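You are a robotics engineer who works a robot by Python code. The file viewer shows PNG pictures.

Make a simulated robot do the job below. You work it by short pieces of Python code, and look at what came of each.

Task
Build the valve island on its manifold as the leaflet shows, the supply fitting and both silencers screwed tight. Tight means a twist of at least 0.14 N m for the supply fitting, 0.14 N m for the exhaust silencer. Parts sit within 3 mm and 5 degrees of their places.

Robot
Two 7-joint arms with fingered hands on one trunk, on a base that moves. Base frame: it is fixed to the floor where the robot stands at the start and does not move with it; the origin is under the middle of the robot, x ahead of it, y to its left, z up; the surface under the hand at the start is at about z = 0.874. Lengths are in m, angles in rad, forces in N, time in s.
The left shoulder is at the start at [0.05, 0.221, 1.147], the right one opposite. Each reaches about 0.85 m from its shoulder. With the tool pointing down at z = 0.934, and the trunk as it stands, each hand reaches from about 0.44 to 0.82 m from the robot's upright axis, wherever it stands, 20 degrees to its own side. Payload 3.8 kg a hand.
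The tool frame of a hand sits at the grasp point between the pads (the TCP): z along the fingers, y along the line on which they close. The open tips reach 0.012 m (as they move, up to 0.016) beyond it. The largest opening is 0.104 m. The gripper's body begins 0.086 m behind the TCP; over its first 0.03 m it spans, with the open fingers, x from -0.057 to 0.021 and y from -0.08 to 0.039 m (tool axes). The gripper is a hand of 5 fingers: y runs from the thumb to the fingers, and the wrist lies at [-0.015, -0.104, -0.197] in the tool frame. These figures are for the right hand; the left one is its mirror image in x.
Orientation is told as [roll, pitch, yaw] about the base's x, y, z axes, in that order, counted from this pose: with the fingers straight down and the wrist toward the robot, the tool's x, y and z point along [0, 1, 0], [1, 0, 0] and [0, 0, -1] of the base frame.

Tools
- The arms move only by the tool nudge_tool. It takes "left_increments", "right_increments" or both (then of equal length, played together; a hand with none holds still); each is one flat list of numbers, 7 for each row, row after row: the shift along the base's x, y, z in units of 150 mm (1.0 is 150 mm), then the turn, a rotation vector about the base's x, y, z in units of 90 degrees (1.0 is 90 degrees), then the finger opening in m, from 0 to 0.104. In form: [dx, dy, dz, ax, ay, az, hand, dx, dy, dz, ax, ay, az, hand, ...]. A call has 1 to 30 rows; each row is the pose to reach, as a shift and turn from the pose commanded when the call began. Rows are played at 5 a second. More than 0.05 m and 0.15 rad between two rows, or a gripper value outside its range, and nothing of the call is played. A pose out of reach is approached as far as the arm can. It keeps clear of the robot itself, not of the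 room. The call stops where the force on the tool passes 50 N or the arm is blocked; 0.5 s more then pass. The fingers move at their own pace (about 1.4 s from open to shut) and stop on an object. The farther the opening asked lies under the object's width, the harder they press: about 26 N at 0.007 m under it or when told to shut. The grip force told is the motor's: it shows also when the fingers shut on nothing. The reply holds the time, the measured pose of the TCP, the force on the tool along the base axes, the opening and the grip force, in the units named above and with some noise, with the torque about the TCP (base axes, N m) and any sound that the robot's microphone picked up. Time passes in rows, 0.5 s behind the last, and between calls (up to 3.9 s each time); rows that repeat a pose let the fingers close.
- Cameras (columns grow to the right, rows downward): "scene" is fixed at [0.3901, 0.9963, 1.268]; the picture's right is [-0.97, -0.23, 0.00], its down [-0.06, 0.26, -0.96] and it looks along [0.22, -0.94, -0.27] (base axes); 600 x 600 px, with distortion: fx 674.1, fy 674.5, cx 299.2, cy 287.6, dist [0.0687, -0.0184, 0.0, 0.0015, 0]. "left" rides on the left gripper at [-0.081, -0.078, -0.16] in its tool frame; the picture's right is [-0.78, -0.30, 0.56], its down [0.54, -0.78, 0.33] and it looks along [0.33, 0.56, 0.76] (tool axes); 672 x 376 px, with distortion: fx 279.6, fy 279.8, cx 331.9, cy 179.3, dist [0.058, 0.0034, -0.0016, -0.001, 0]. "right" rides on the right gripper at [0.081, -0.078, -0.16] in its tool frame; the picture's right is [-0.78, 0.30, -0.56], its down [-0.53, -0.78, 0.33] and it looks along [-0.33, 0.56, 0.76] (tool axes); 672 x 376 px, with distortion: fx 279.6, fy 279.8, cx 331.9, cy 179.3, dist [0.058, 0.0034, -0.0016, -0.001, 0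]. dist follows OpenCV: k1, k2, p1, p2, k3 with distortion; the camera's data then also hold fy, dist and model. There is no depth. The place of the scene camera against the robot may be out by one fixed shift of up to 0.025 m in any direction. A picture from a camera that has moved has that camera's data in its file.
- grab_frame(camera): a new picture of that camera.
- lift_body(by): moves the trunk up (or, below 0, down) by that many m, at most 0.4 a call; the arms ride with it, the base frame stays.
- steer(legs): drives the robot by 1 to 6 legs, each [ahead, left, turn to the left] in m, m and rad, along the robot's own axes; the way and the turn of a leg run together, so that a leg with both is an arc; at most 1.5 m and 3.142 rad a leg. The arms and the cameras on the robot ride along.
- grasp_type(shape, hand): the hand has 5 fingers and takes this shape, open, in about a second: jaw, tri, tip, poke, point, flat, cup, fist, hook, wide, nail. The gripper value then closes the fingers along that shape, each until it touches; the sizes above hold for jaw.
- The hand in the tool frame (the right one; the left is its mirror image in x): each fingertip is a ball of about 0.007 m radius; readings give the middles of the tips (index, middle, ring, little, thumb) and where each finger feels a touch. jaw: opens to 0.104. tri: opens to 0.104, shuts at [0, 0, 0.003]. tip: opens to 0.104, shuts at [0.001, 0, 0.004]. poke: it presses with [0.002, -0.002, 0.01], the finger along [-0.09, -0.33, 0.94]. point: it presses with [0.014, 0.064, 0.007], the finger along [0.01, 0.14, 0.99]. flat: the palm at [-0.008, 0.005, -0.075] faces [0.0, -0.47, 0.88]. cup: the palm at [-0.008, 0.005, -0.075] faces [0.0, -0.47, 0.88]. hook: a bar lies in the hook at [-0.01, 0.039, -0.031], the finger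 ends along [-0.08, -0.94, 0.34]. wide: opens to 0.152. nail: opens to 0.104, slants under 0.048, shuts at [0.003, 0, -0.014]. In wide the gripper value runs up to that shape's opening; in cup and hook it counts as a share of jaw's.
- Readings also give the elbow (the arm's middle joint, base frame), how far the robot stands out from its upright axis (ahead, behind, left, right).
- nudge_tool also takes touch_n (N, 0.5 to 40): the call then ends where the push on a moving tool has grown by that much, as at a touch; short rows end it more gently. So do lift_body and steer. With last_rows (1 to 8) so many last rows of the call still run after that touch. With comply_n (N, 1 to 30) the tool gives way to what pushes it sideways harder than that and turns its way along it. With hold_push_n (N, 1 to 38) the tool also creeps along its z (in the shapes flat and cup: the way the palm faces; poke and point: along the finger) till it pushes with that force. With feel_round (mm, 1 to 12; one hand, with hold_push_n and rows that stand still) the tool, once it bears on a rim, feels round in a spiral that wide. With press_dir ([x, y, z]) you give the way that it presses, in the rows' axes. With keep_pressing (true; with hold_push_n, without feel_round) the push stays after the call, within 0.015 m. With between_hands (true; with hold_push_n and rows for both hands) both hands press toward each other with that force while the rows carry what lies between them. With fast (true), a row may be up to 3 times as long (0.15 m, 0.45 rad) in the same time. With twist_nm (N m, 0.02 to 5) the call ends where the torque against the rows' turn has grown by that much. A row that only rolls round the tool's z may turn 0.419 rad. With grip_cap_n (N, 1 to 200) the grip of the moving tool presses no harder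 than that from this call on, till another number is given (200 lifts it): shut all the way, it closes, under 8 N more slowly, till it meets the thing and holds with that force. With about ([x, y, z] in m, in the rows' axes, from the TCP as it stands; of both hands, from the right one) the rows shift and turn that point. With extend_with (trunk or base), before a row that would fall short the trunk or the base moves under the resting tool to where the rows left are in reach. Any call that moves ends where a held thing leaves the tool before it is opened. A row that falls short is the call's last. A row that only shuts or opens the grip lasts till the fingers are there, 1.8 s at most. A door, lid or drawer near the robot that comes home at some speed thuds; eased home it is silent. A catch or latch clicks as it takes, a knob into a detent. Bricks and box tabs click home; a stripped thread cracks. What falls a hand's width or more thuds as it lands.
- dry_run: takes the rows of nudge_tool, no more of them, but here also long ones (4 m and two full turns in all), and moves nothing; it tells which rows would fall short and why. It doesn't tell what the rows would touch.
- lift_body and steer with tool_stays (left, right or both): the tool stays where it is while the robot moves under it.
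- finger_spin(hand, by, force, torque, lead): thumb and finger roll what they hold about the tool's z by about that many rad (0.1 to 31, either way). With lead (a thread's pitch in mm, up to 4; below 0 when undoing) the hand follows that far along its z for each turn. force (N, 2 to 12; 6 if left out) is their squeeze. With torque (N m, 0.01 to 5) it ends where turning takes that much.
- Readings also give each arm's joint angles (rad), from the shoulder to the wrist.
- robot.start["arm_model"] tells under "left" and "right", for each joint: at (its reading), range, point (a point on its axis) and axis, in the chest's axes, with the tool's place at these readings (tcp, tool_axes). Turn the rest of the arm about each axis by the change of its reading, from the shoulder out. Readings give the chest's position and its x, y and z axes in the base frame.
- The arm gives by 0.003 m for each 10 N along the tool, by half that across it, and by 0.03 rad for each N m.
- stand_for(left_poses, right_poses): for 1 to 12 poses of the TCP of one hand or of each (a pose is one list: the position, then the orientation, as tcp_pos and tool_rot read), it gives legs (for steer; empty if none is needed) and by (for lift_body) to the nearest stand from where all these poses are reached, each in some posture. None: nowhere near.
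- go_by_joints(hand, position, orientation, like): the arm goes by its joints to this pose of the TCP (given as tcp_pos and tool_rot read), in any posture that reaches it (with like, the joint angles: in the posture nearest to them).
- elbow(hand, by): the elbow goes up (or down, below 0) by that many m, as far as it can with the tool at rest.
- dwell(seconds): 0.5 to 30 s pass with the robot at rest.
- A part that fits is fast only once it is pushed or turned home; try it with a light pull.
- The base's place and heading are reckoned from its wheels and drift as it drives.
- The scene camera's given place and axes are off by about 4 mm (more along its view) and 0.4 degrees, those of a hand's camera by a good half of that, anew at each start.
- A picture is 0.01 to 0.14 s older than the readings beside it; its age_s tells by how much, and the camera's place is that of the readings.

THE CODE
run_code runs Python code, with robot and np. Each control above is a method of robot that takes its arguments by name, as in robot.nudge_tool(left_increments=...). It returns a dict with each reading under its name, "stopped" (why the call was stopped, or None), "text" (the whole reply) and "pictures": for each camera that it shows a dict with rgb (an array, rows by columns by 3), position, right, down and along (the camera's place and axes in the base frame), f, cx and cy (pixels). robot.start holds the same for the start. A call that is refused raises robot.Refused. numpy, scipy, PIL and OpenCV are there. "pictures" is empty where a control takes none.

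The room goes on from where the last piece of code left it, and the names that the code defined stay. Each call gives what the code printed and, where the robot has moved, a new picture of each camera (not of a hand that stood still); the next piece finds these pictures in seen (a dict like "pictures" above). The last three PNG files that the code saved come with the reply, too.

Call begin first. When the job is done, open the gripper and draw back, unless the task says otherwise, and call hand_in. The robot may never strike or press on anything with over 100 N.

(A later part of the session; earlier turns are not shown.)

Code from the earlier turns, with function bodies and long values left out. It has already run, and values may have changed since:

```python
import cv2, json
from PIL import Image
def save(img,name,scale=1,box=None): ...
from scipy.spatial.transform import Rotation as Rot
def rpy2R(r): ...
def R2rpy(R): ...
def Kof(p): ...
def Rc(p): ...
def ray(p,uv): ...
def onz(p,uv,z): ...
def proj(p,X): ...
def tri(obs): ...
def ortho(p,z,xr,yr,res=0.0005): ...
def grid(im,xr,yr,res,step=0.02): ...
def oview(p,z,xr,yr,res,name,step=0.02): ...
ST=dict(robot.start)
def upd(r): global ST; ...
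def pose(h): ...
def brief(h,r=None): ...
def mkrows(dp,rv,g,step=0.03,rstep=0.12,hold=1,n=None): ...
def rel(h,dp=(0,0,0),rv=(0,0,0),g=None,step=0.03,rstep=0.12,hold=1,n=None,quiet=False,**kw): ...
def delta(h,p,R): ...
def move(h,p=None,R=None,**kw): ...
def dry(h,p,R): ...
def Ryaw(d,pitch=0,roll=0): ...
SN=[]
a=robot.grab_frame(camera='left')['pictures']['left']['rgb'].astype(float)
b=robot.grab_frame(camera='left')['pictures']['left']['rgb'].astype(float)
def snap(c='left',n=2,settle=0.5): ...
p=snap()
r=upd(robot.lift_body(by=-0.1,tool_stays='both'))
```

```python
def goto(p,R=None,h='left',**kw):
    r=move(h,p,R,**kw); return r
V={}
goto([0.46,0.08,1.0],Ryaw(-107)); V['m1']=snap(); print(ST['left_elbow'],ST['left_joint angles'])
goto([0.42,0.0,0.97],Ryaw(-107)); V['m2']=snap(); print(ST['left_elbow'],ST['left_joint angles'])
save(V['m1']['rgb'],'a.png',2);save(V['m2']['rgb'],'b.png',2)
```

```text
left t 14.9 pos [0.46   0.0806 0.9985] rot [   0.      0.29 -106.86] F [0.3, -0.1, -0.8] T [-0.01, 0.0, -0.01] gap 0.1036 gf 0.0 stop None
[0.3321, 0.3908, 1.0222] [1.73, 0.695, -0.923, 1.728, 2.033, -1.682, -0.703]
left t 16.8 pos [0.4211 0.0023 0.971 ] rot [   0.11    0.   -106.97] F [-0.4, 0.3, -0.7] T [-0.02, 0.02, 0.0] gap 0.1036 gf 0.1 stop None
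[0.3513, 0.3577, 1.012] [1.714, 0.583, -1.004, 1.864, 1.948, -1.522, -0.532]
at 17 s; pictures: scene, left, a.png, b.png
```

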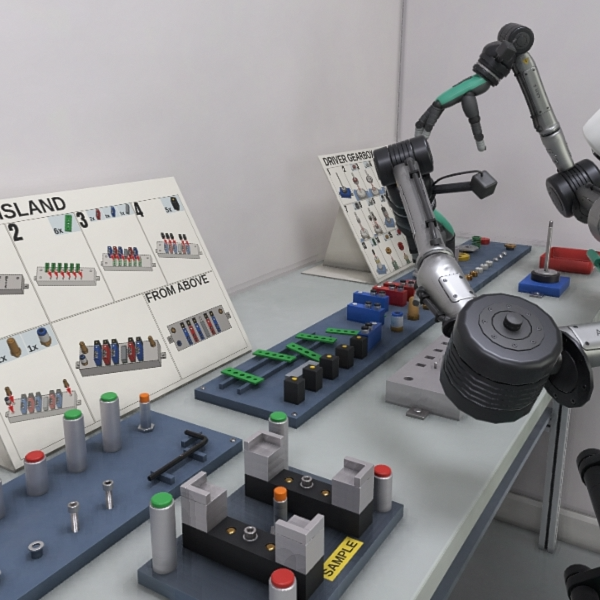

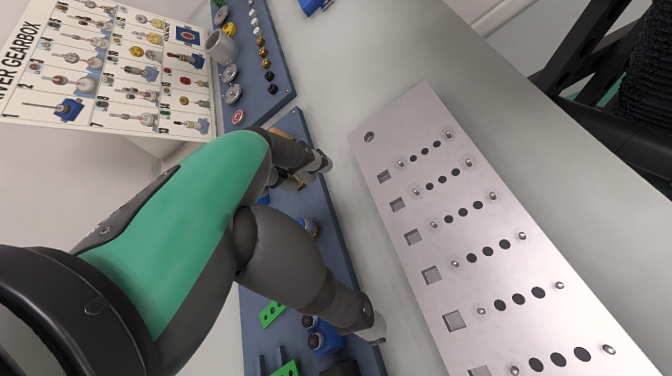

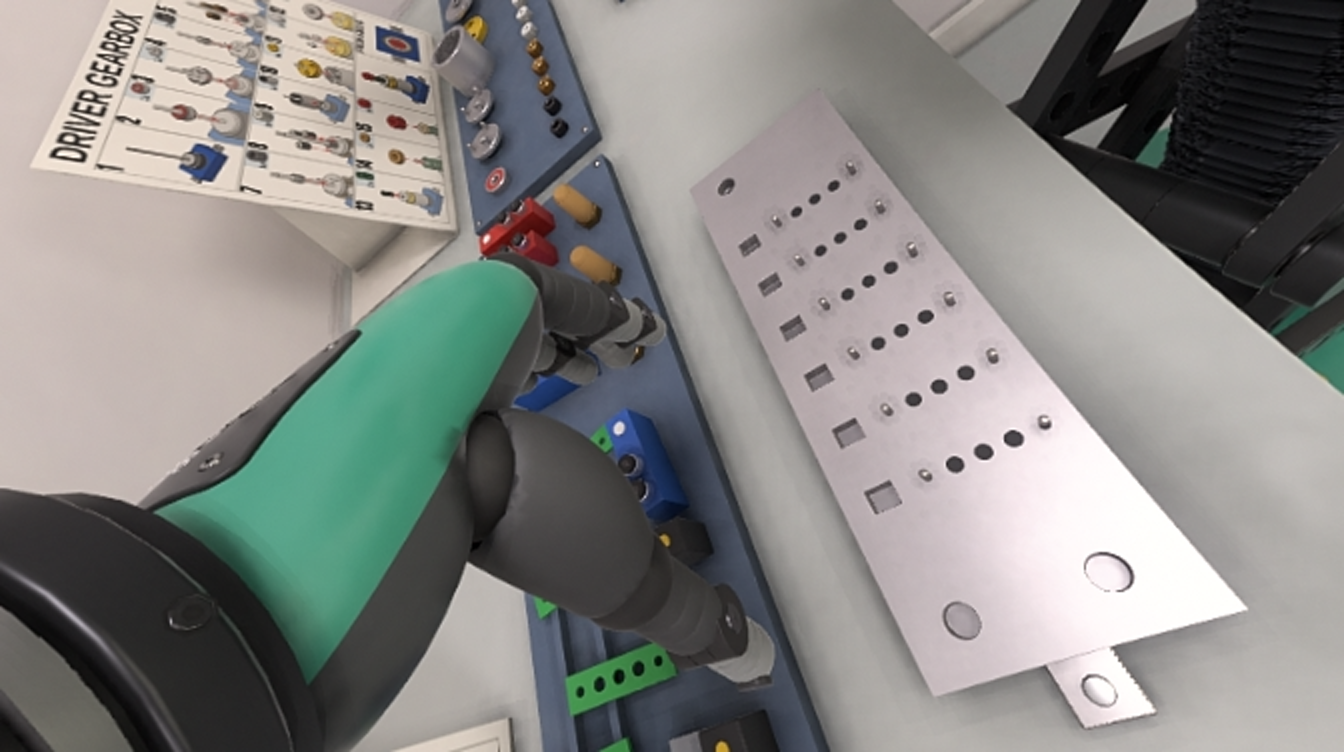

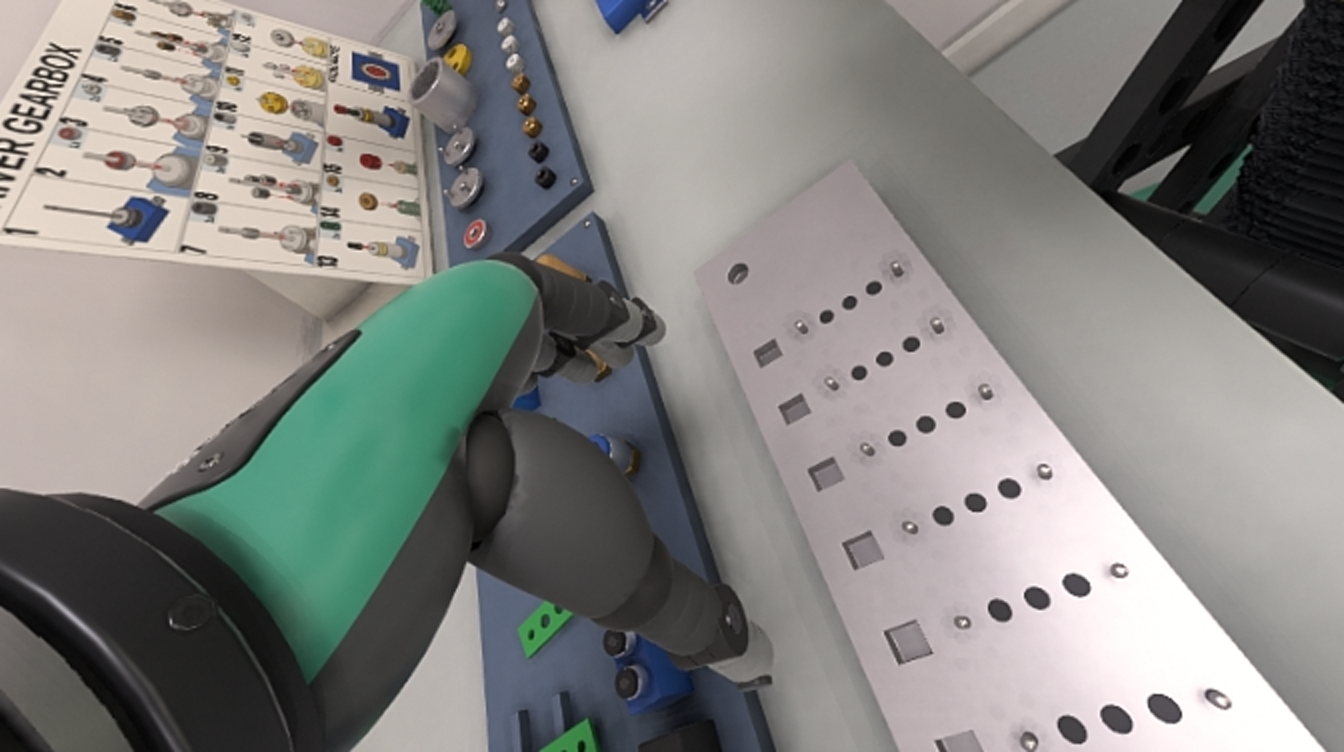

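```python
r=upd(robot.elbow(hand='left',by=0.10)); brief('left'); print(ST['left_elbow'],ST['left_joint angles'])
V['m3']=snap()
goto([0.40,0.05,0.98],Ryaw(-107)); V['m4']=snap(); print(ST['left_elbow'],ST['left_joint angles'])
```

```text
left t 18.7 pos [0.421  0.0007 0.9702] rot [   0.11    0.   -106.97] F [-0.4, 0.0, -0.1] T [-0.02, -0.01, 0.02] gap 0.1036 gf 0.0 stop None
[0.3189, 0.3867, 1.1141] [2.206, 0.7, -1.564, 1.866, 2.306, -1.21, -0.726]
left t 20.2 pos [0.4012 0.0485 0.9791] rot [  -0.29    0.11 -107.03] F [0.1, 0.5, 0.1] T [0.0, -0.01, 0.01] gap 0.1036 gf 0.0 stop None
[0.2925, 0.423, 1.1028] [2.203, 0.866, -1.515, 1.977, 2.332, -1.283, -0.733]
at 21 s; pictures: scene, left
```

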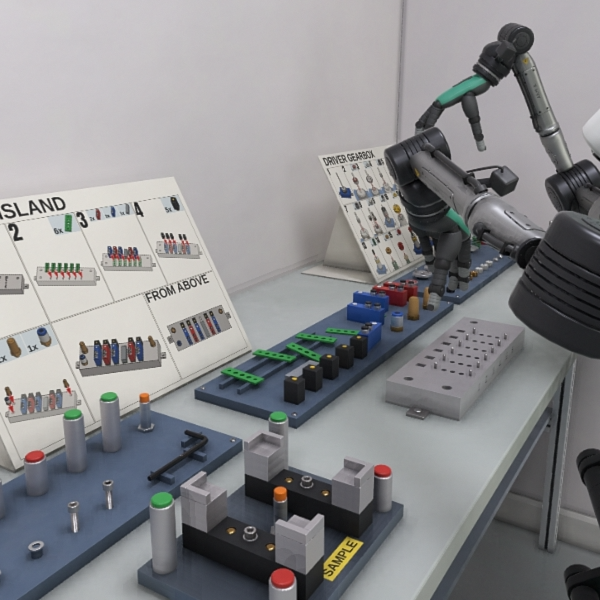

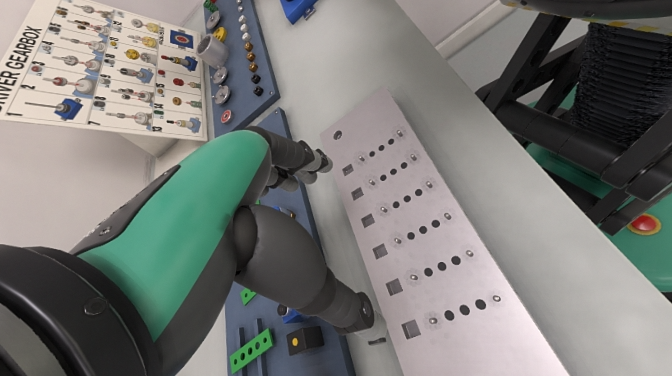

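```python
def safego(p,R,h='left',**kw):
    t=dry(h,p,R)['text']
    if not t.startswith('every row'): print('NOT OK',t.split(h+' fingertips')[0]); return None
    r=move(h,p,R,**kw); print('   elbow',ST[h+'_elbow'],ST[h+'_joint angles']); return r
for k,(q,R) in {'m5':([0.43,0.06,0.97],Ryaw(-130)),'m6':([0.44,0.04,0.97],Ryaw(-80)),'m7':([0.45,0.08,0.98],Ryaw(-50)),'m8':([0.46,0.12,0.98],Ryaw(-17)),
                'm9':([0.44,0.05,0.98],Ryaw(-75,12,0)),'m10':([0.43,0.04,0.97],Ryaw(-107,0,15)),'m11':([0.41,0.03,0.95],Ryaw(-107))}.items():
    if safego(q,R): V[k]=snap()
ims=[V[k]['rgb'] for k in ['m5','m6','m7','m8','m9','m10'] if k in V]
while len(ims)<6: ims.append(ims[0]*0)
Image.fromarray(np.vstack([np.hstack(ims[i:i+2]) for i in(0,2,4)])).save('a.png')
```

```text
left t 22.2 pos [0.4272 0.061  0.9686] rot [   0.29   -0.29 -129.89] F [0.9, -0.4, 0.4] T [-0.02, 0.01, 0.02] gap 0.1036 gf 0.1 stop None
   elbow [0.3197, 0.3945, 1.0939] [2.119, 0.733, -1.504, 1.744, 2.412, -1.524, -1.176]
left t 24.9 pos [0.442  0.0404 0.9719] rot [  0.17   0.06 -80.33] F [0.2, 0.1, 0.4] T [-0.03, 0.0, 0.01] gap 0.1036 gf 0.2 stop None
   elbow [0.28, 0.4314, 1.1205] [2.279, 0.89, -1.637, 2.016, 2.107, -1.072, -0.298]
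left t 26.9 pos [0.4508 0.0823 0.9795] rot [ -0.11  -0.11 -49.73] F [-0.7, -0.2, 0.1] T [-0.02, -0.01, 0.01] gap 0.1036 gf 0.0 stop None
   elbow [0.2378, 0.4586, 1.1277] [2.477, 1.031, -1.768, 2.182, 1.836, -1.045, 0.316]
left t 28.9 pos [0.4602 0.117  0.9805] rot [ -0.23   0.29 -16.67] F [0.3, 0.9, 0.7] T [0.01, -0.02, 0.02] gap 0.1036 gf 0.0 stop None
   elbow [0.2272, 0.4558, 1.1412] [2.571, 1.035, -1.815, 2.269, 1.566, -1.25, 0.984]
left t 31.9 pos [0.4381 0.0519 0.9811] rot [  0.17  11.69 -75.4 ] F [1.0, 0.1, -0.1] T [-0.04, -0.01, 0.03] gap 0.1036 gf 0.0 stop None
   elbow [0.2883, 0.4095, 1.1453] [2.377, 0.78, -1.665, 1.951, 2.075, -1.25, -0.145]
left t 33.9 pos [0.431  0.0405 0.9692] rot [  14.95    0.23 -106.86] F [-0.4, -0.2, -0.5] T [0.04, 0.0, 0.02] gap 0.1036 gf 0.1 stop None
   elbow [0.2777, 0.4358, 1.0988] [2.175, 0.925, -1.518, 2.075, 2.136, -1.101, -0.808]
left t 35.7 pos [0.4107 0.0285 0.9496] rot [   0.     -0.11 -106.97] F [0.2, -0.2, -1.0] T [0.0, -0.02, 0.01] gap 0.1036 gf 0.1 stop None
   elbow [0.3025, 0.4111, 1.0966] [2.15, 0.812, -1.562, 1.965, 2.271, -1.203, -0.749]
at 36 s; pictures: scene, left, a.png
```

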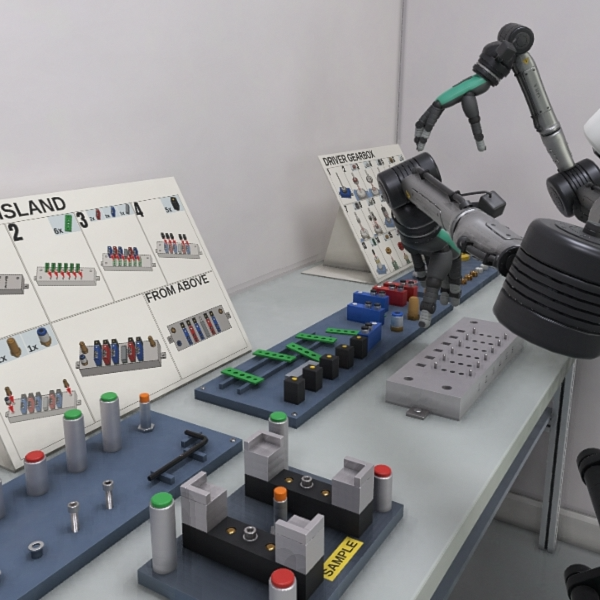

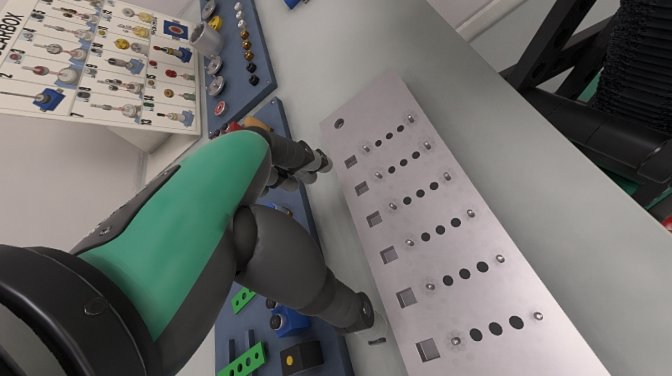

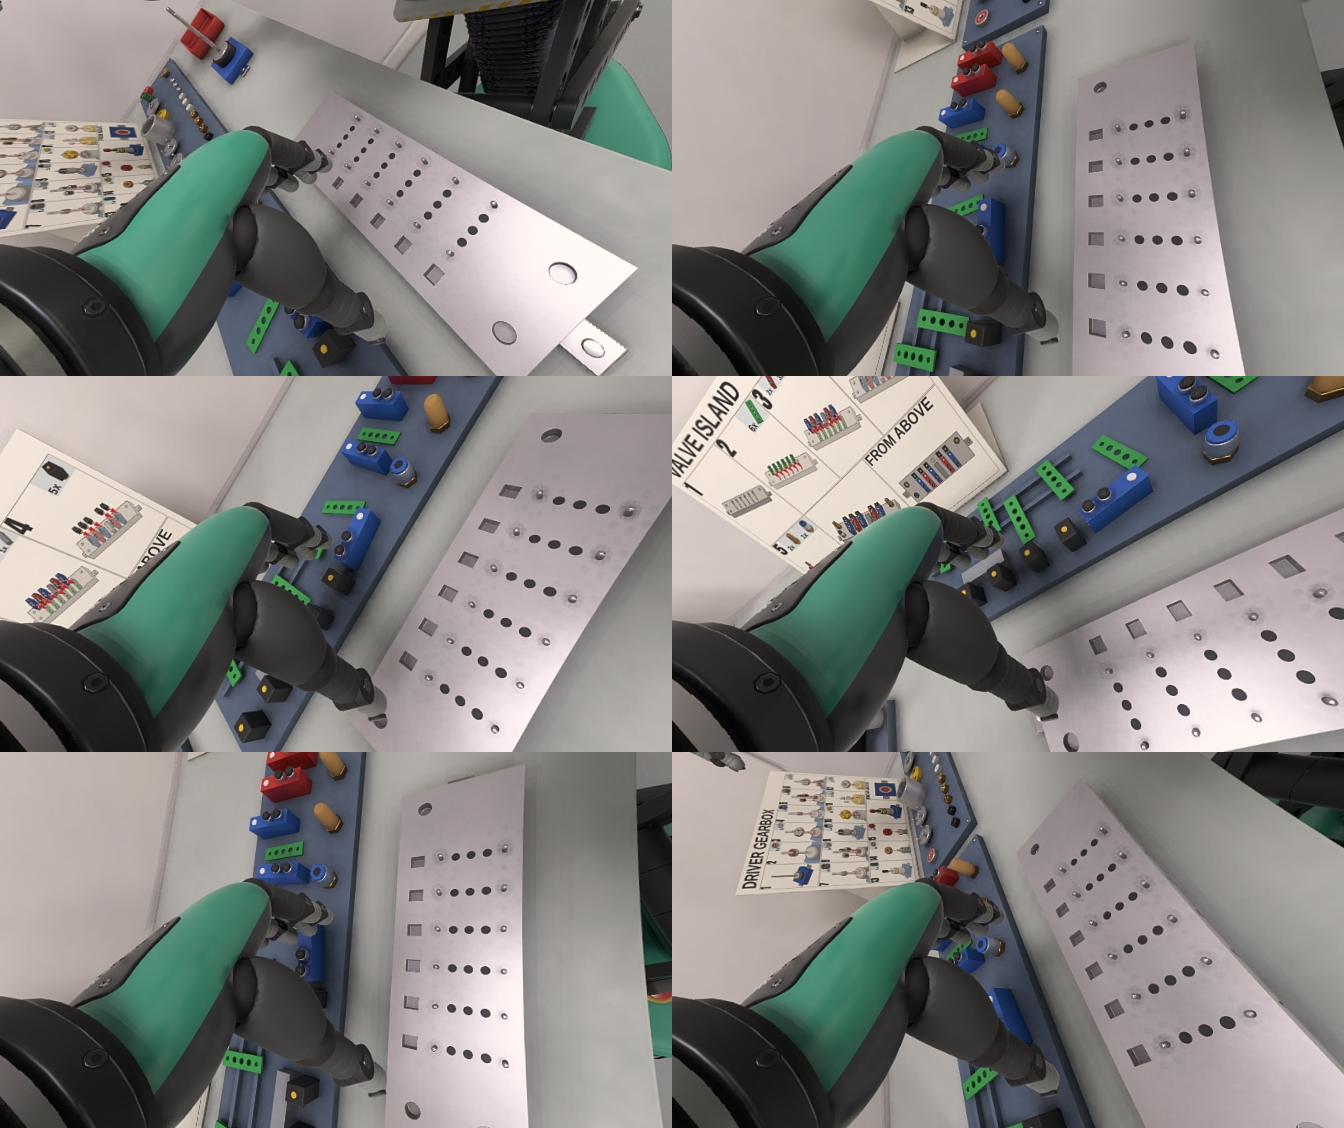

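```python
from scipy.optimize import least_squares
from scipy import ndimage as ndi
p=V['m1']
a=tri([(V['m1'],(984/2,452/2)),(V['m2'],(1116/2,719/2))]);b=tri([(V['m1'],(815/2,199/2)),(V['m2'],(850/2,303/2))]);print(a,b)
def projf(p,W):
    Xc=(W-p['position'])@Rc(p)
    x=Xc[...,0]/Xc[...,2];y=Xc[...,1]/Xc[...,2];k1,k2,p1,p2,k3=p['dist'];r2=x*x+y*y
    g=1+k1*r2+k2*r2*r2
    u=p['f']*(x*g+2*p1*x*y+p2*(r2+2*x*x))+p['cx'];v=p['fy']*(y*g+p1*(r2+2*y*y)+2*p2*x*y)+p['cy']
    return np.stack([u,v],-1)
def patch(p,C,half=0.006,res=0.0002,ax=None,half2=None):
    s=np.arange(-half,half+res/2,res); s2=s if half2 is None else np.arange(-half2,half2+res/2,res)
    e1,e2=ax if ax is not None else (np.array([1.,0,0]),np.array([0,1.,0]))
    W=np.array(C)+(-s)[:,None,None]*e1+(-s2)[None,:,None]*e2
    uv=projf(p,W).astype(np.float32)
    ok=(uv[...,0]>=0)&(uv[...,0]<=p['rgb'].shape[1]-1)&(uv[...,1]>=0)&(uv[...,1]<=p['rgb'].shape[0]-1)
    return cv2.remap(p['rgb'].astype(np.float32),uv[...,0],uv[...,1],cv2.INTER_LINEAR),W,ok
def darkdot(p,C,rad=0.0033,search=0.0035):
    C=np.array(C,float)
    im,W,ok=patch(p,C,search+rad+0.001)
    if not ok.all(): return None
    g=im.mean(2); n=int(rad/0.0002)
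    yy,xx=np.mgrid[-n:n+1,-n:n+1];k=(xx*xx+yy*yy<=n*n).astype(np.float32);k/=k.sum()
    f=cv2.filter2D(g,-1,k); f[np.linalg.norm(W-C,axis=2)>search]=999
    i,j=np.unravel_index(f.argmin(),f.shape);C=W[i,j]
    for it in range(3):
        im,W,ok=patch(p,C,rad+0.0025)
        if not ok.all(): return None
        g=im.mean(2);d=np.linalg.norm(W-C,axis=2)
        lo=np.median(g[d<rad*0.6]);ring=g[(d>rad+0.0012)&(d<rad+0.0022)];hi=np.median(ring)
        if hi-lo<40 or ring.std()>0.2*(hi-lo): return None
        w=np.clip((hi-g)/(hi-lo)*1.4-0.2,0,1)*(d<rad+0.0017)
        C=(W*w[...,None]).sum((0,1))/w.sum()
    return projf(p,C),np.sqrt(w.sum()/np.pi)*0.0002
def ports(m):
    x,y,z,yw,pit,sp=m; u=np.array([np.cos(yw),np.sin(yw),0]);v=np.array([-np.sin(yw),np.cos(yw),0])
    return np.array([[np.array([x,y,z])+v*pit*(2.5-i)+u*sp*j for j in(-1,0,1)] for i in range(6)])
d=a[0]-b[0];m0=[*((a[0]+b[0])/2),np.arctan2(d[1],d[0])-np.pi/2,np.linalg.norm(d)/5,0.0115];print(m0)
def detect(views,m,corr=lambda p:p):
    obs=[]
    for k,p in views.items():
        q=corr(p);n=0
        for i in range(6):
            for j in range(3):
                r=darkdot(q,ports(m)[i,j])
                if r is not None: obs.append((k,i,j,r[0],r[1]));n+=1
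        print(k,n,end='; ')
    return obs
def camcorr(p,c):
    q=dict(p);R=Rc(p);q['position']=np.array(p['position'])+R@c[:3];R2=R@Rot.from_rotvec(c[3:6]).as_matrix()
    q['right'],q['down'],q['along']=R2.T;return q
obs=detect(V,m0)
def res(x,obs):
    pt=ports(x[:6]);Q={k:camcorr(p,x[6:]) for k,p in V.items()}
    return np.concatenate([projf(Q[k],pt[i,j])-uv for k,i,j,uv,_ in obs])
s=least_squares(res,np.r_[m0,np.zeros(6)],args=(obs,),x_scale=0.001,loss='soft_l1',f_scale=0.5);print('\n',s.x,np.degrees(s.x[3]),res(s.x,obs).std())
obs=detect(V,s.x[:6],lambda p:camcorr(p,s.x[6:]))
s=least_squares(res,s.x,args=(obs,),x_scale=0.001,loss='soft_l1',f_scale=0.5);print('\n',s.x*1000,np.degrees(s.x[3]),res(s.x,obs).std())
e=res(s.x,obs).reshape(-1,2)
for k in V:
    ii=[n for n,o in enumerate(obs) if o[0]==k]
    if ii: print(k,e[ii].mean(0),e[ii].std(0),np.mean([obs[n][4] for n in ii]))
```

```text
(array([0.3858, 0.1206, 0.8921]), [0.4, 0.6]) (array([ 0.3324, -0.0378,  0.889 ]), [0.2, 0.3])
[np.float64(0.3590711672481108), np.float64(0.04140602245862915), np.float64(0.890577610787669), np.float64(-0.32495060529907027), np.float64(0.03344240279514947), 0.0115]
m1 18; m2 15; m3 15; m4 18; m5 18; m6 18; m7 18; m8 12; m9 18; m10 18; m11 18; 
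 [ 0.3595  0.0414  0.8923 -0.3346  0.0331  0.012   0.0008  0.0022  0.0008  0.0112 -0.0024  0.0061] -19.172601768333642 0.6825510499298176
m1 18; m2 15; m3 15; m4 18; m5 18; m6 18; m7 18; m8 12; m9 18; m10 18; m11 18; 
 [ 359.547    41.4247  892.262  -334.6271   33.0504   12.0182    0.7882    2.1543    0.7501   11.1882   -2.3867    6.0855] -19.17271834056568 0.6825586680183054
m1 [-0.0855  0.0703] [0.054  0.0545] 0.003373174
m2 [-0.0602  0.0576] [0.0943 0.0741] 0.0034075454
m3 [-0.0517  0.7726] [0.2944 0.2782] 0.0034335959
m4 [ 0.2026 -0.1296] [0.0799 0.0744] 0.0033879194
m5 [-1.1202  0.0575] [0.3354 0.1116] 0.0033849827
m6 [ 1.3105 -0.3499] [0.076  0.1003] 0.0034094388
m7 [ 0.1557 -1.5512] [0.0824 0.1269] 0.0034192058
m8 [-2.1074  0.2284] [0.3325 0.0626] 0.003405981
m9 [0.028  0.2308] [0.0406 0.1176] 0.0034069447
m10 [0.262  0.1076] [0.1695 0.0915] 0.003426354
m11 [-0.1394  0.0413] [0.0931 0.1554] 0.0034151075
at 36 s; pictures: none, as the robot has not moved
```

```python
CC=s.x[6:].copy(); M=np.r_[s.x[:4],0.033,0.012]
def refit(p,ob,w=1.0,verbose=False):
    # ob: list of (X,uv); returns camera with pose fitted, with weak prior
    X=np.array([o[0] for o in ob]);U=np.array([o[1] for o in ob])
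    f=lambda c:np.r_[((projf(camcorr(p,c),X)-U)/0.1).ravel(),w*c[:3]/0.002,w*c[3:]/0.005]
    t=least_squares(f,np.zeros(6),x_scale=0.001,loss='soft_l1',f_scale=2)
    q=camcorr(p,t.x); q['rms']=float((projf(q,X)-U).std()); return q
PT=ports(M)
Q={}
for k,p in V.items():
    q0=camcorr(p,CC); q=refit(q0,[(PT[i,j],uv) for kk,i,j,uv,_ in obs if kk==k],0.2);Q[k]=q
    T=np.array(p['st']['left_tcp_pos']); dR=Rc(q)@Rc(q0).T
    T2=q['position']+dR@(T-q0['position'])
    print(k,'rms %.3f'%q['rms'],'dTCP',((T2-T)*1000).round(2),'drot',np.degrees(Rot.from_matrix(dR).as_rotvec()).round(2))
MU=np.array([np.cos(M[3]),np.sin(M[3]),0]);MV=np.array([-np.sin(M[3]),np.cos(M[3]),0]);MC=M[:3].copy()
def mf(u,v,w=0): return MC+u*MU+v*MV+np.array([0,0,w])
def tomf(X): d=np.array(X)-MC; return np.array([d@MU,d@MV,d[...,2]]).T
def mview(p,w,ur,vr,res,step=0.01,gr=True):
    us=np.arange(ur[1],ur[0],-res);vs=np.arange(vr[1],vr[0],-res)
    W=MC+us[:,None,None]*MU+vs[None,:,None]*MV+np.array([0,0,w])
    uv=projf(p,W).astype(np.float32); im=cv2.remap(p['rgb'],uv[...,0],uv[...,1],cv2.INTER_CUBIC)
    return grid(im,ur,vr,res,step) if gr else im
Image.fromarray(np.vstack([mview(Q[k],0,(-0.05,0.08),(-0.16,0.17),0.00025,0.02) for k in('m1','m7')])).save('a.png')
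Image.fromarray(np.vstack([mview(Q[k],0,(-0.04,0.06),(0.03,0.13),0.0001,0.01) for k in('m11',)])).save('b.png')
```

```text
m1 rms 0.030 dTCP [ 0.19 -0.46  0.52] drot [0.32 0.03 0.01]
m2 rms 0.023 dTCP [-0.02 -0.58 -0.47] drot [ 0.32 -0.03 -0.01]
m3 rms 0.020 dTCP [ 0.47 -0.53 -2.27] drot [ 0.23  0.07 -0.02]
m4 rms 0.028 dTCP [-0.   -0.28  0.01] drot [0.23 0.15 0.04]
m5 rms 0.032 dTCP [ 0.   -1.37  0.34] drot [ 0.21 -0.25 -0.02]
m6 rms 0.020 dTCP [-0.92 -0.55 -0.33] drot [ 0.28 -0.   -0.04]
m7 rms 0.031 dTCP [ 0.54 -1.61 -0.56] drot [ 0.23  0.32 -0.04]
m8 rms 0.027 dTCP [ 1.    0.99 -0.37] drot [0.04 0.31 0.06]
m9 rms 0.029 dTCP [ 0.07 -0.26  0.01] drot [0.26 0.03 0.01]
m10 rms 0.026 dTCP [ 0.01 -0.01 -0.35] drot [0.13 0.02 0.13]
m11 rms 0.029 dTCP [ 0.12 -0.51 -0.51] drot [0.3  0.02 0.05]
at 36 s; pictures: a.png, b.png
```

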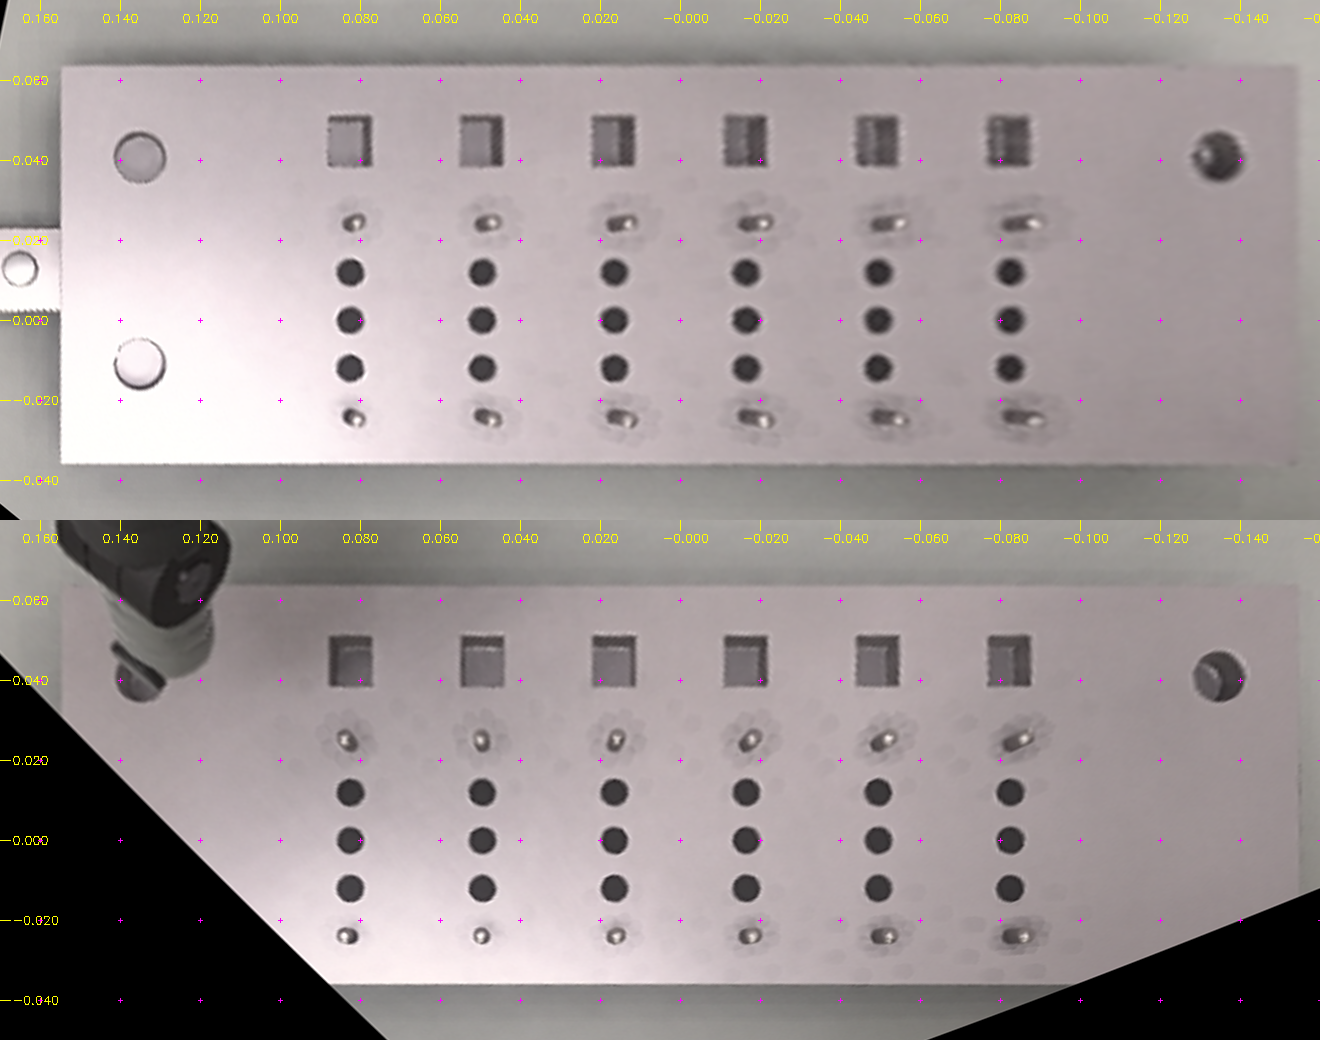

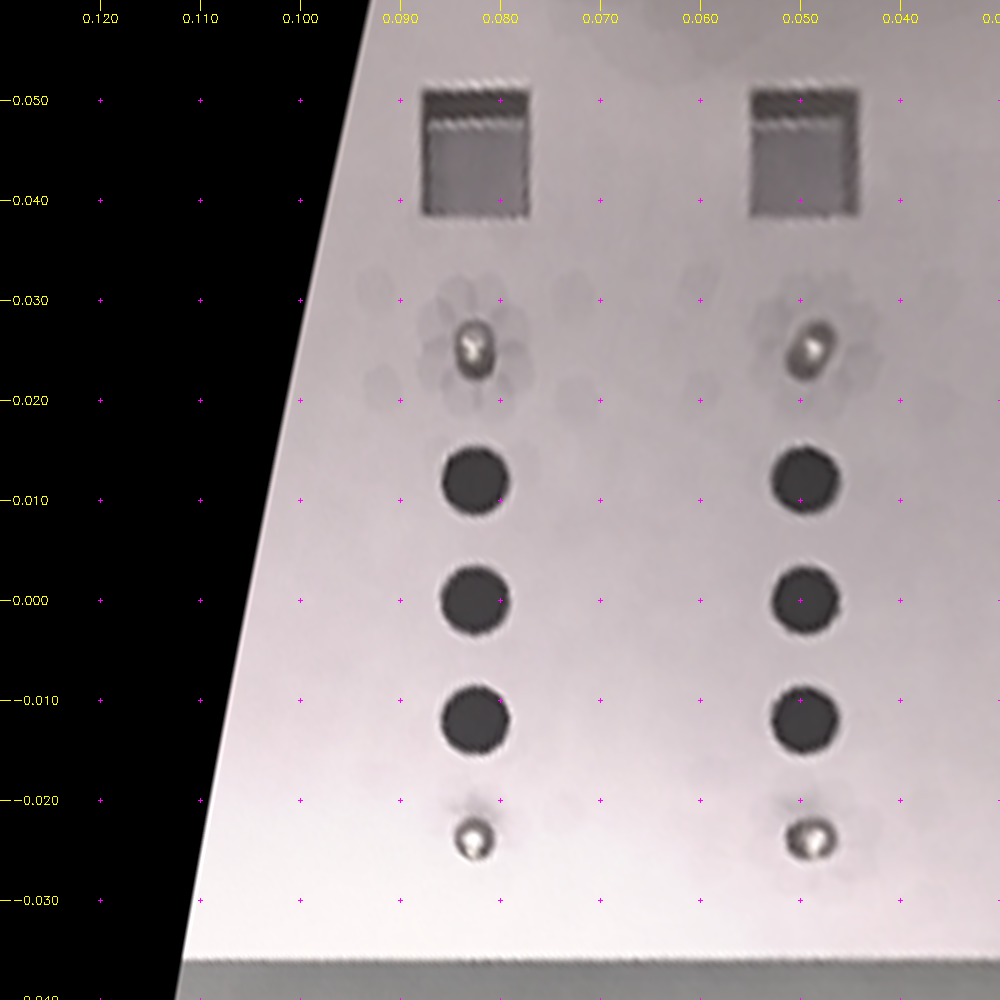

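```python
keys=list(V.keys())
def res2(x):
    m=np.r_[x[:4],0.033,0.012];pt=ports(m);c=x[4:10];out=[];Qq={}
    for n,k in enumerate(keys):
        e=x[10+6*n:16+6*n];q=camcorr(V[k],c);T=np.array(V[k]['st']['left_tcp_pos']);dR=Rot.from_rotvec(e[3:]).as_matrix()
        q['position']=T+dR@(q['position']-T)+e[:3];q['right'],q['down'],q['along']=(dR@Rc(q)).T;Qq[k]=q
        out+=[e[:3]/0.0007,e[3:]/0.001]
    out+=[(projf(Qq[k],pt[i,j])-uv)/0.04 for k,i,j,uv,_ in obs]+[c[:3]/0.002]
    return np.concatenate(out)
s2=least_squares(res2,np.r_[M[:4],CC,np.zeros(6*len(keys))],x_scale=0.001)
print(s2.x[:10]*1000,np.degrees(s2.x[3]));print(s2.x[10:].reshape(-1,6)*1000)
cov=np.linalg.inv(s2.jac.T@s2.jac);print(np.sqrt(np.diag(cov))[:10]*1000)
CC=s2.x[4:10].copy();M=np.r_[s2.x[:4],0.033,0.012];PT=ports(M)
MU=np.array([np.cos(M[3]),np.sin(M[3]),0]);MV=np.array([-np.sin(M[3]),np.cos(M[3]),0]);MC=M[:3].copy();YM=np.degrees(M[3])
def cc(p): return camcorr(p,CC) if p['cam']=='left' else p
for k,(q,R) in {'t1':([0.55,-0.18,0.98],Ryaw(-107)),'t2':([0.60,-0.10,0.97],Ryaw(-107)),'t3':([0.62,-0.02,0.97],Ryaw(-107)),'t4':([0.63,0.06,0.97],Ryaw(-107))}.items():
    if safego(q,R): V[k]=snap()
Image.fromarray(np.vstack([np.hstack([V[k]['rgb'] for k in kk]) for kk in(('t1','t2'),('t3','t4'))])).save('a.png')
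```

```text
[ 359.8967   41.0953  893.2222 -327.3389   -0.3192    0.5668    0.8508    3.6363   -1.5535    1.4335] -18.755136552561247
[[-0.1858  0.3857  0.8792  0.2245  0.3522  0.0309]
 [ 0.2475 -0.039  -0.1273  0.4368 -0.1761 -0.44  ]
 [ 0.6236 -0.0367 -1.7858 -0.5355  0.0669 -0.5313]
 [-0.2746  0.1026  0.4854 -1.0287  0.9706  0.6477]
 [ 0.1378 -0.7377  0.5821 -0.178  -0.4905 -0.5779]
 [-0.9615 -0.1134 -0.1082  0.6776 -0.3676 -0.9064]
 [-0.0643 -1.3089 -0.1063  0.3583  0.2187 -0.8071]
 [ 0.3528  1.0405  0.0122  0.1682  0.0556  0.7651]
 [-0.1918  0.2454  0.4032 -0.0048  0.1138 -0.1005]
 [ 0.1697  0.5245 -0.1021 -0.5176  0.1847  1.1345]
 [ 0.1466 -0.0631 -0.1323  0.1714  0.1193  0.7062]]
[0.4462 0.4462 1.5052 3.6247 0.9291 0.6265 1.1808 2.1024 1.2193 2.7942]
left t 38.6 pos [ 0.5507 -0.18    0.9811] rot [   0.      0.   -106.97] F [-0.2, 0.1, 0.6] T [0.01, -0.02, 0.0] gap 0.1036 gf 0.0 stop None
   elbow [0.3597, 0.1366, 1.1057] [2.128, -0.192, -1.529, 0.634, 2.281, -1.424, -1.002]
left t 41.2 pos [ 0.598  -0.0985  0.9721] rot [   0.17    0.06 -106.91] F [0.4, 0.1, 0.5] T [-0.04, -0.01, 0.0] gap 0.1036 gf 0.0 stop None
   elbow [0.3698, 0.1708, 1.1] [2.07, -0.07, -1.497, 0.579, 2.238, -1.525, -1.152]
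left t 43.1 pos [ 0.6211 -0.02    0.9671] rot [  -0.4     0.11 -106.97] F [-0.1, -0.4, 0.3] T [-0.01, 0.01, 0.03] gap 0.1036 gf 0.0 stop None
   elbow [0.3766, 0.2142, 1.0961] [2.049, 0.079, -1.499, 0.609, 2.236, -1.6, -1.244]
left t 44.8 pos [0.6284 0.0583 0.9723] rot [   0.      0.   -106.97] F [0.1, 0.1, -0.2] T [0.02, 0.01, 0.03] gap 0.1036 gf 0.1 stop None
   elbow [0.372, 0.2687, 1.0991] [2.08, 0.262, -1.569, 0.703, 2.306, -1.644, -1.325]
at 45 s; pictures: scene, left, a.png
```

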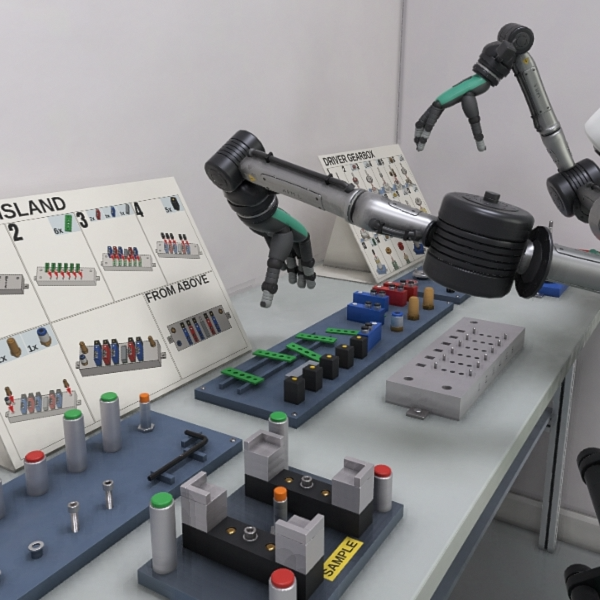

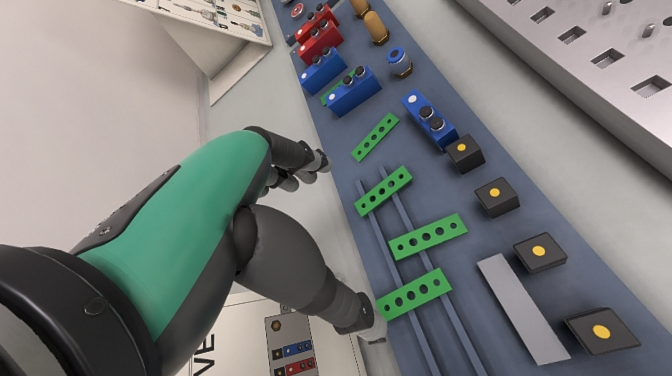

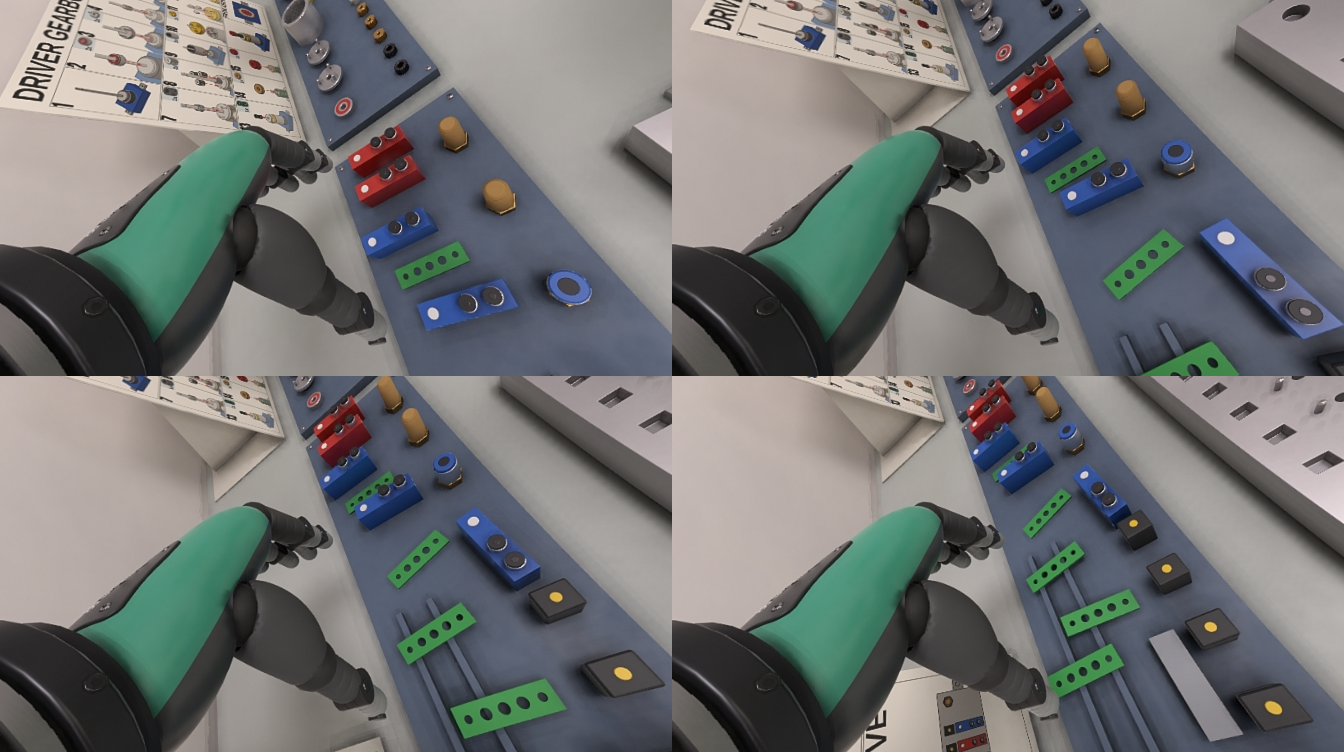

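```python
T1,T2,T3,T4=[cc(V[k]) for k in('t1','t2','t3','t4')]
def tr(name,*o):
    X,e=tri(list(o)); print(name,X,'mf',tomf(X),e); return X
tr('g5 mid',(T2,(1142-672,264)),(T3,(418,559-376)),(T4,(1047-672,513-376)))
tr('g6 mid',(T1,(431,265)),(T2,(1075-672,170)))
tr('g4 mid',(T3,(435,634-376)),(T4,(1055-672,567-376)))
tr('g3 mid',(T3,(505,709-376)),(T4,(1098-672,613-376)))
tr('blueA dot',(T2,(1226-672,238)),(T3,(473,521-376)),(T4,(1084-672,474-376)))
tr('blueA port1',(T2,(1270-672,278)),(T3,(497,542-376)))
tr('blueA port2',(T2,(1305-672,311)),(T3,(515,560-376)))
tr('blueB dot',(T1,(433,313)),(T2,(1070-672,195)),(T3,(365,508-376)))
tr('blueC dot',(T1,(372,241)),(T2,(1025-672,151)))
tr('redA dot',(T1,(365,188)),(T2,(1020-672,113)))
tr('redB dot',(T1,(357,158)),(T2,(1015-672,88)))
tr('coil5',(T3,(556,597-376)),(T4,(1133-672,523-376)))
tr('coil4',(T3,(623,674-376)),(T4,(1166-672,568-376)))
tr('fit top',(T1,(569,287)),(T2,(1177-672,152)),(T3,(446,462-376)))
tr('tray screw',(T1,(451,96)),(T2,(1099-672,29)))
Image.fromarray(np.vstack([mview(T4,0.012,(0.10,0.29),(-0.02,0.28),0.00025,0.02)])).save('a.png')
Image.fromarray(np.vstack([mview(T1,0.012,(0.10,0.29),(-0.26,0.04),0.00025,0.02)])).save('b.png')
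Image.fromarray(np.vstack([mview(T2,-0.016,(0.10,0.29),(-0.2,0.10),0.00025,0.02)])).save('c.png')
```

```text
g5 mid [ 0.5577 -0.0471  0.8776] mf [ 0.2157 -0.0199 -0.0156] [1.3, 0.5, 0.5]
g6 mid [ 0.5355 -0.1509  0.8739] mf [ 0.228  -0.1254 -0.0194] [0.3, 0.2]
g4 mid [0.5945 0.0131 0.8851] mf [ 0.2312  0.0489 -0.0082] [0.5, 0.4]
g3 mid [0.5966 0.0749 0.8853] mf [ 0.2133  0.1081 -0.0079] [0.1, 0.0]
blueA dot [ 0.5095 -0.0219  0.9063] mf [ 0.1619 -0.0116  0.013 ] [1.8, 0.4, 0.8]
blueA port1 [0.5151 0.004  0.9115] mf [0.1589 0.0147 0.0183] [1.4, 1.0]
blueA port2 [0.5187 0.0206 0.9112] mf [0.1569 0.0317 0.018 ] [1.0, 0.7]
blueB dot [ 0.5549 -0.1189  0.9032] mf [ 0.2361 -0.0888  0.0099] [0.4, 2.2, 1.8]
blueC dot [ 0.5551 -0.192   0.9056] mf [ 0.2598 -0.158   0.0124] [0.2, 0.2]
redA dot [ 0.527  -0.2424  0.8978] mf [ 0.2494 -0.2147  0.0045] [0.3, 0.3]
redB dot [ 0.5091 -0.2718  0.9032] mf [ 0.2419 -0.2484  0.01  ] [0.6, 0.6]
coil5 [0.5231 0.0507 0.9071] mf [0.1515 0.0616 0.0139] [0.2, 0.1]
coil4 [0.5377 0.0933 0.9079] mf [0.1516 0.1066 0.0147] [0.3, 0.2]
fit top [ 0.4784 -0.0811  0.9037] mf [ 0.1515 -0.0776  0.0105] [1.5, 1.1, 1.7]
tray screw [ 0.3973 -0.2551  0.8757] mf [ 0.1307 -0.2685 -0.0175] [0.7, 0.7]
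at 45 s; pictures: a.png, b.png, c.png
```

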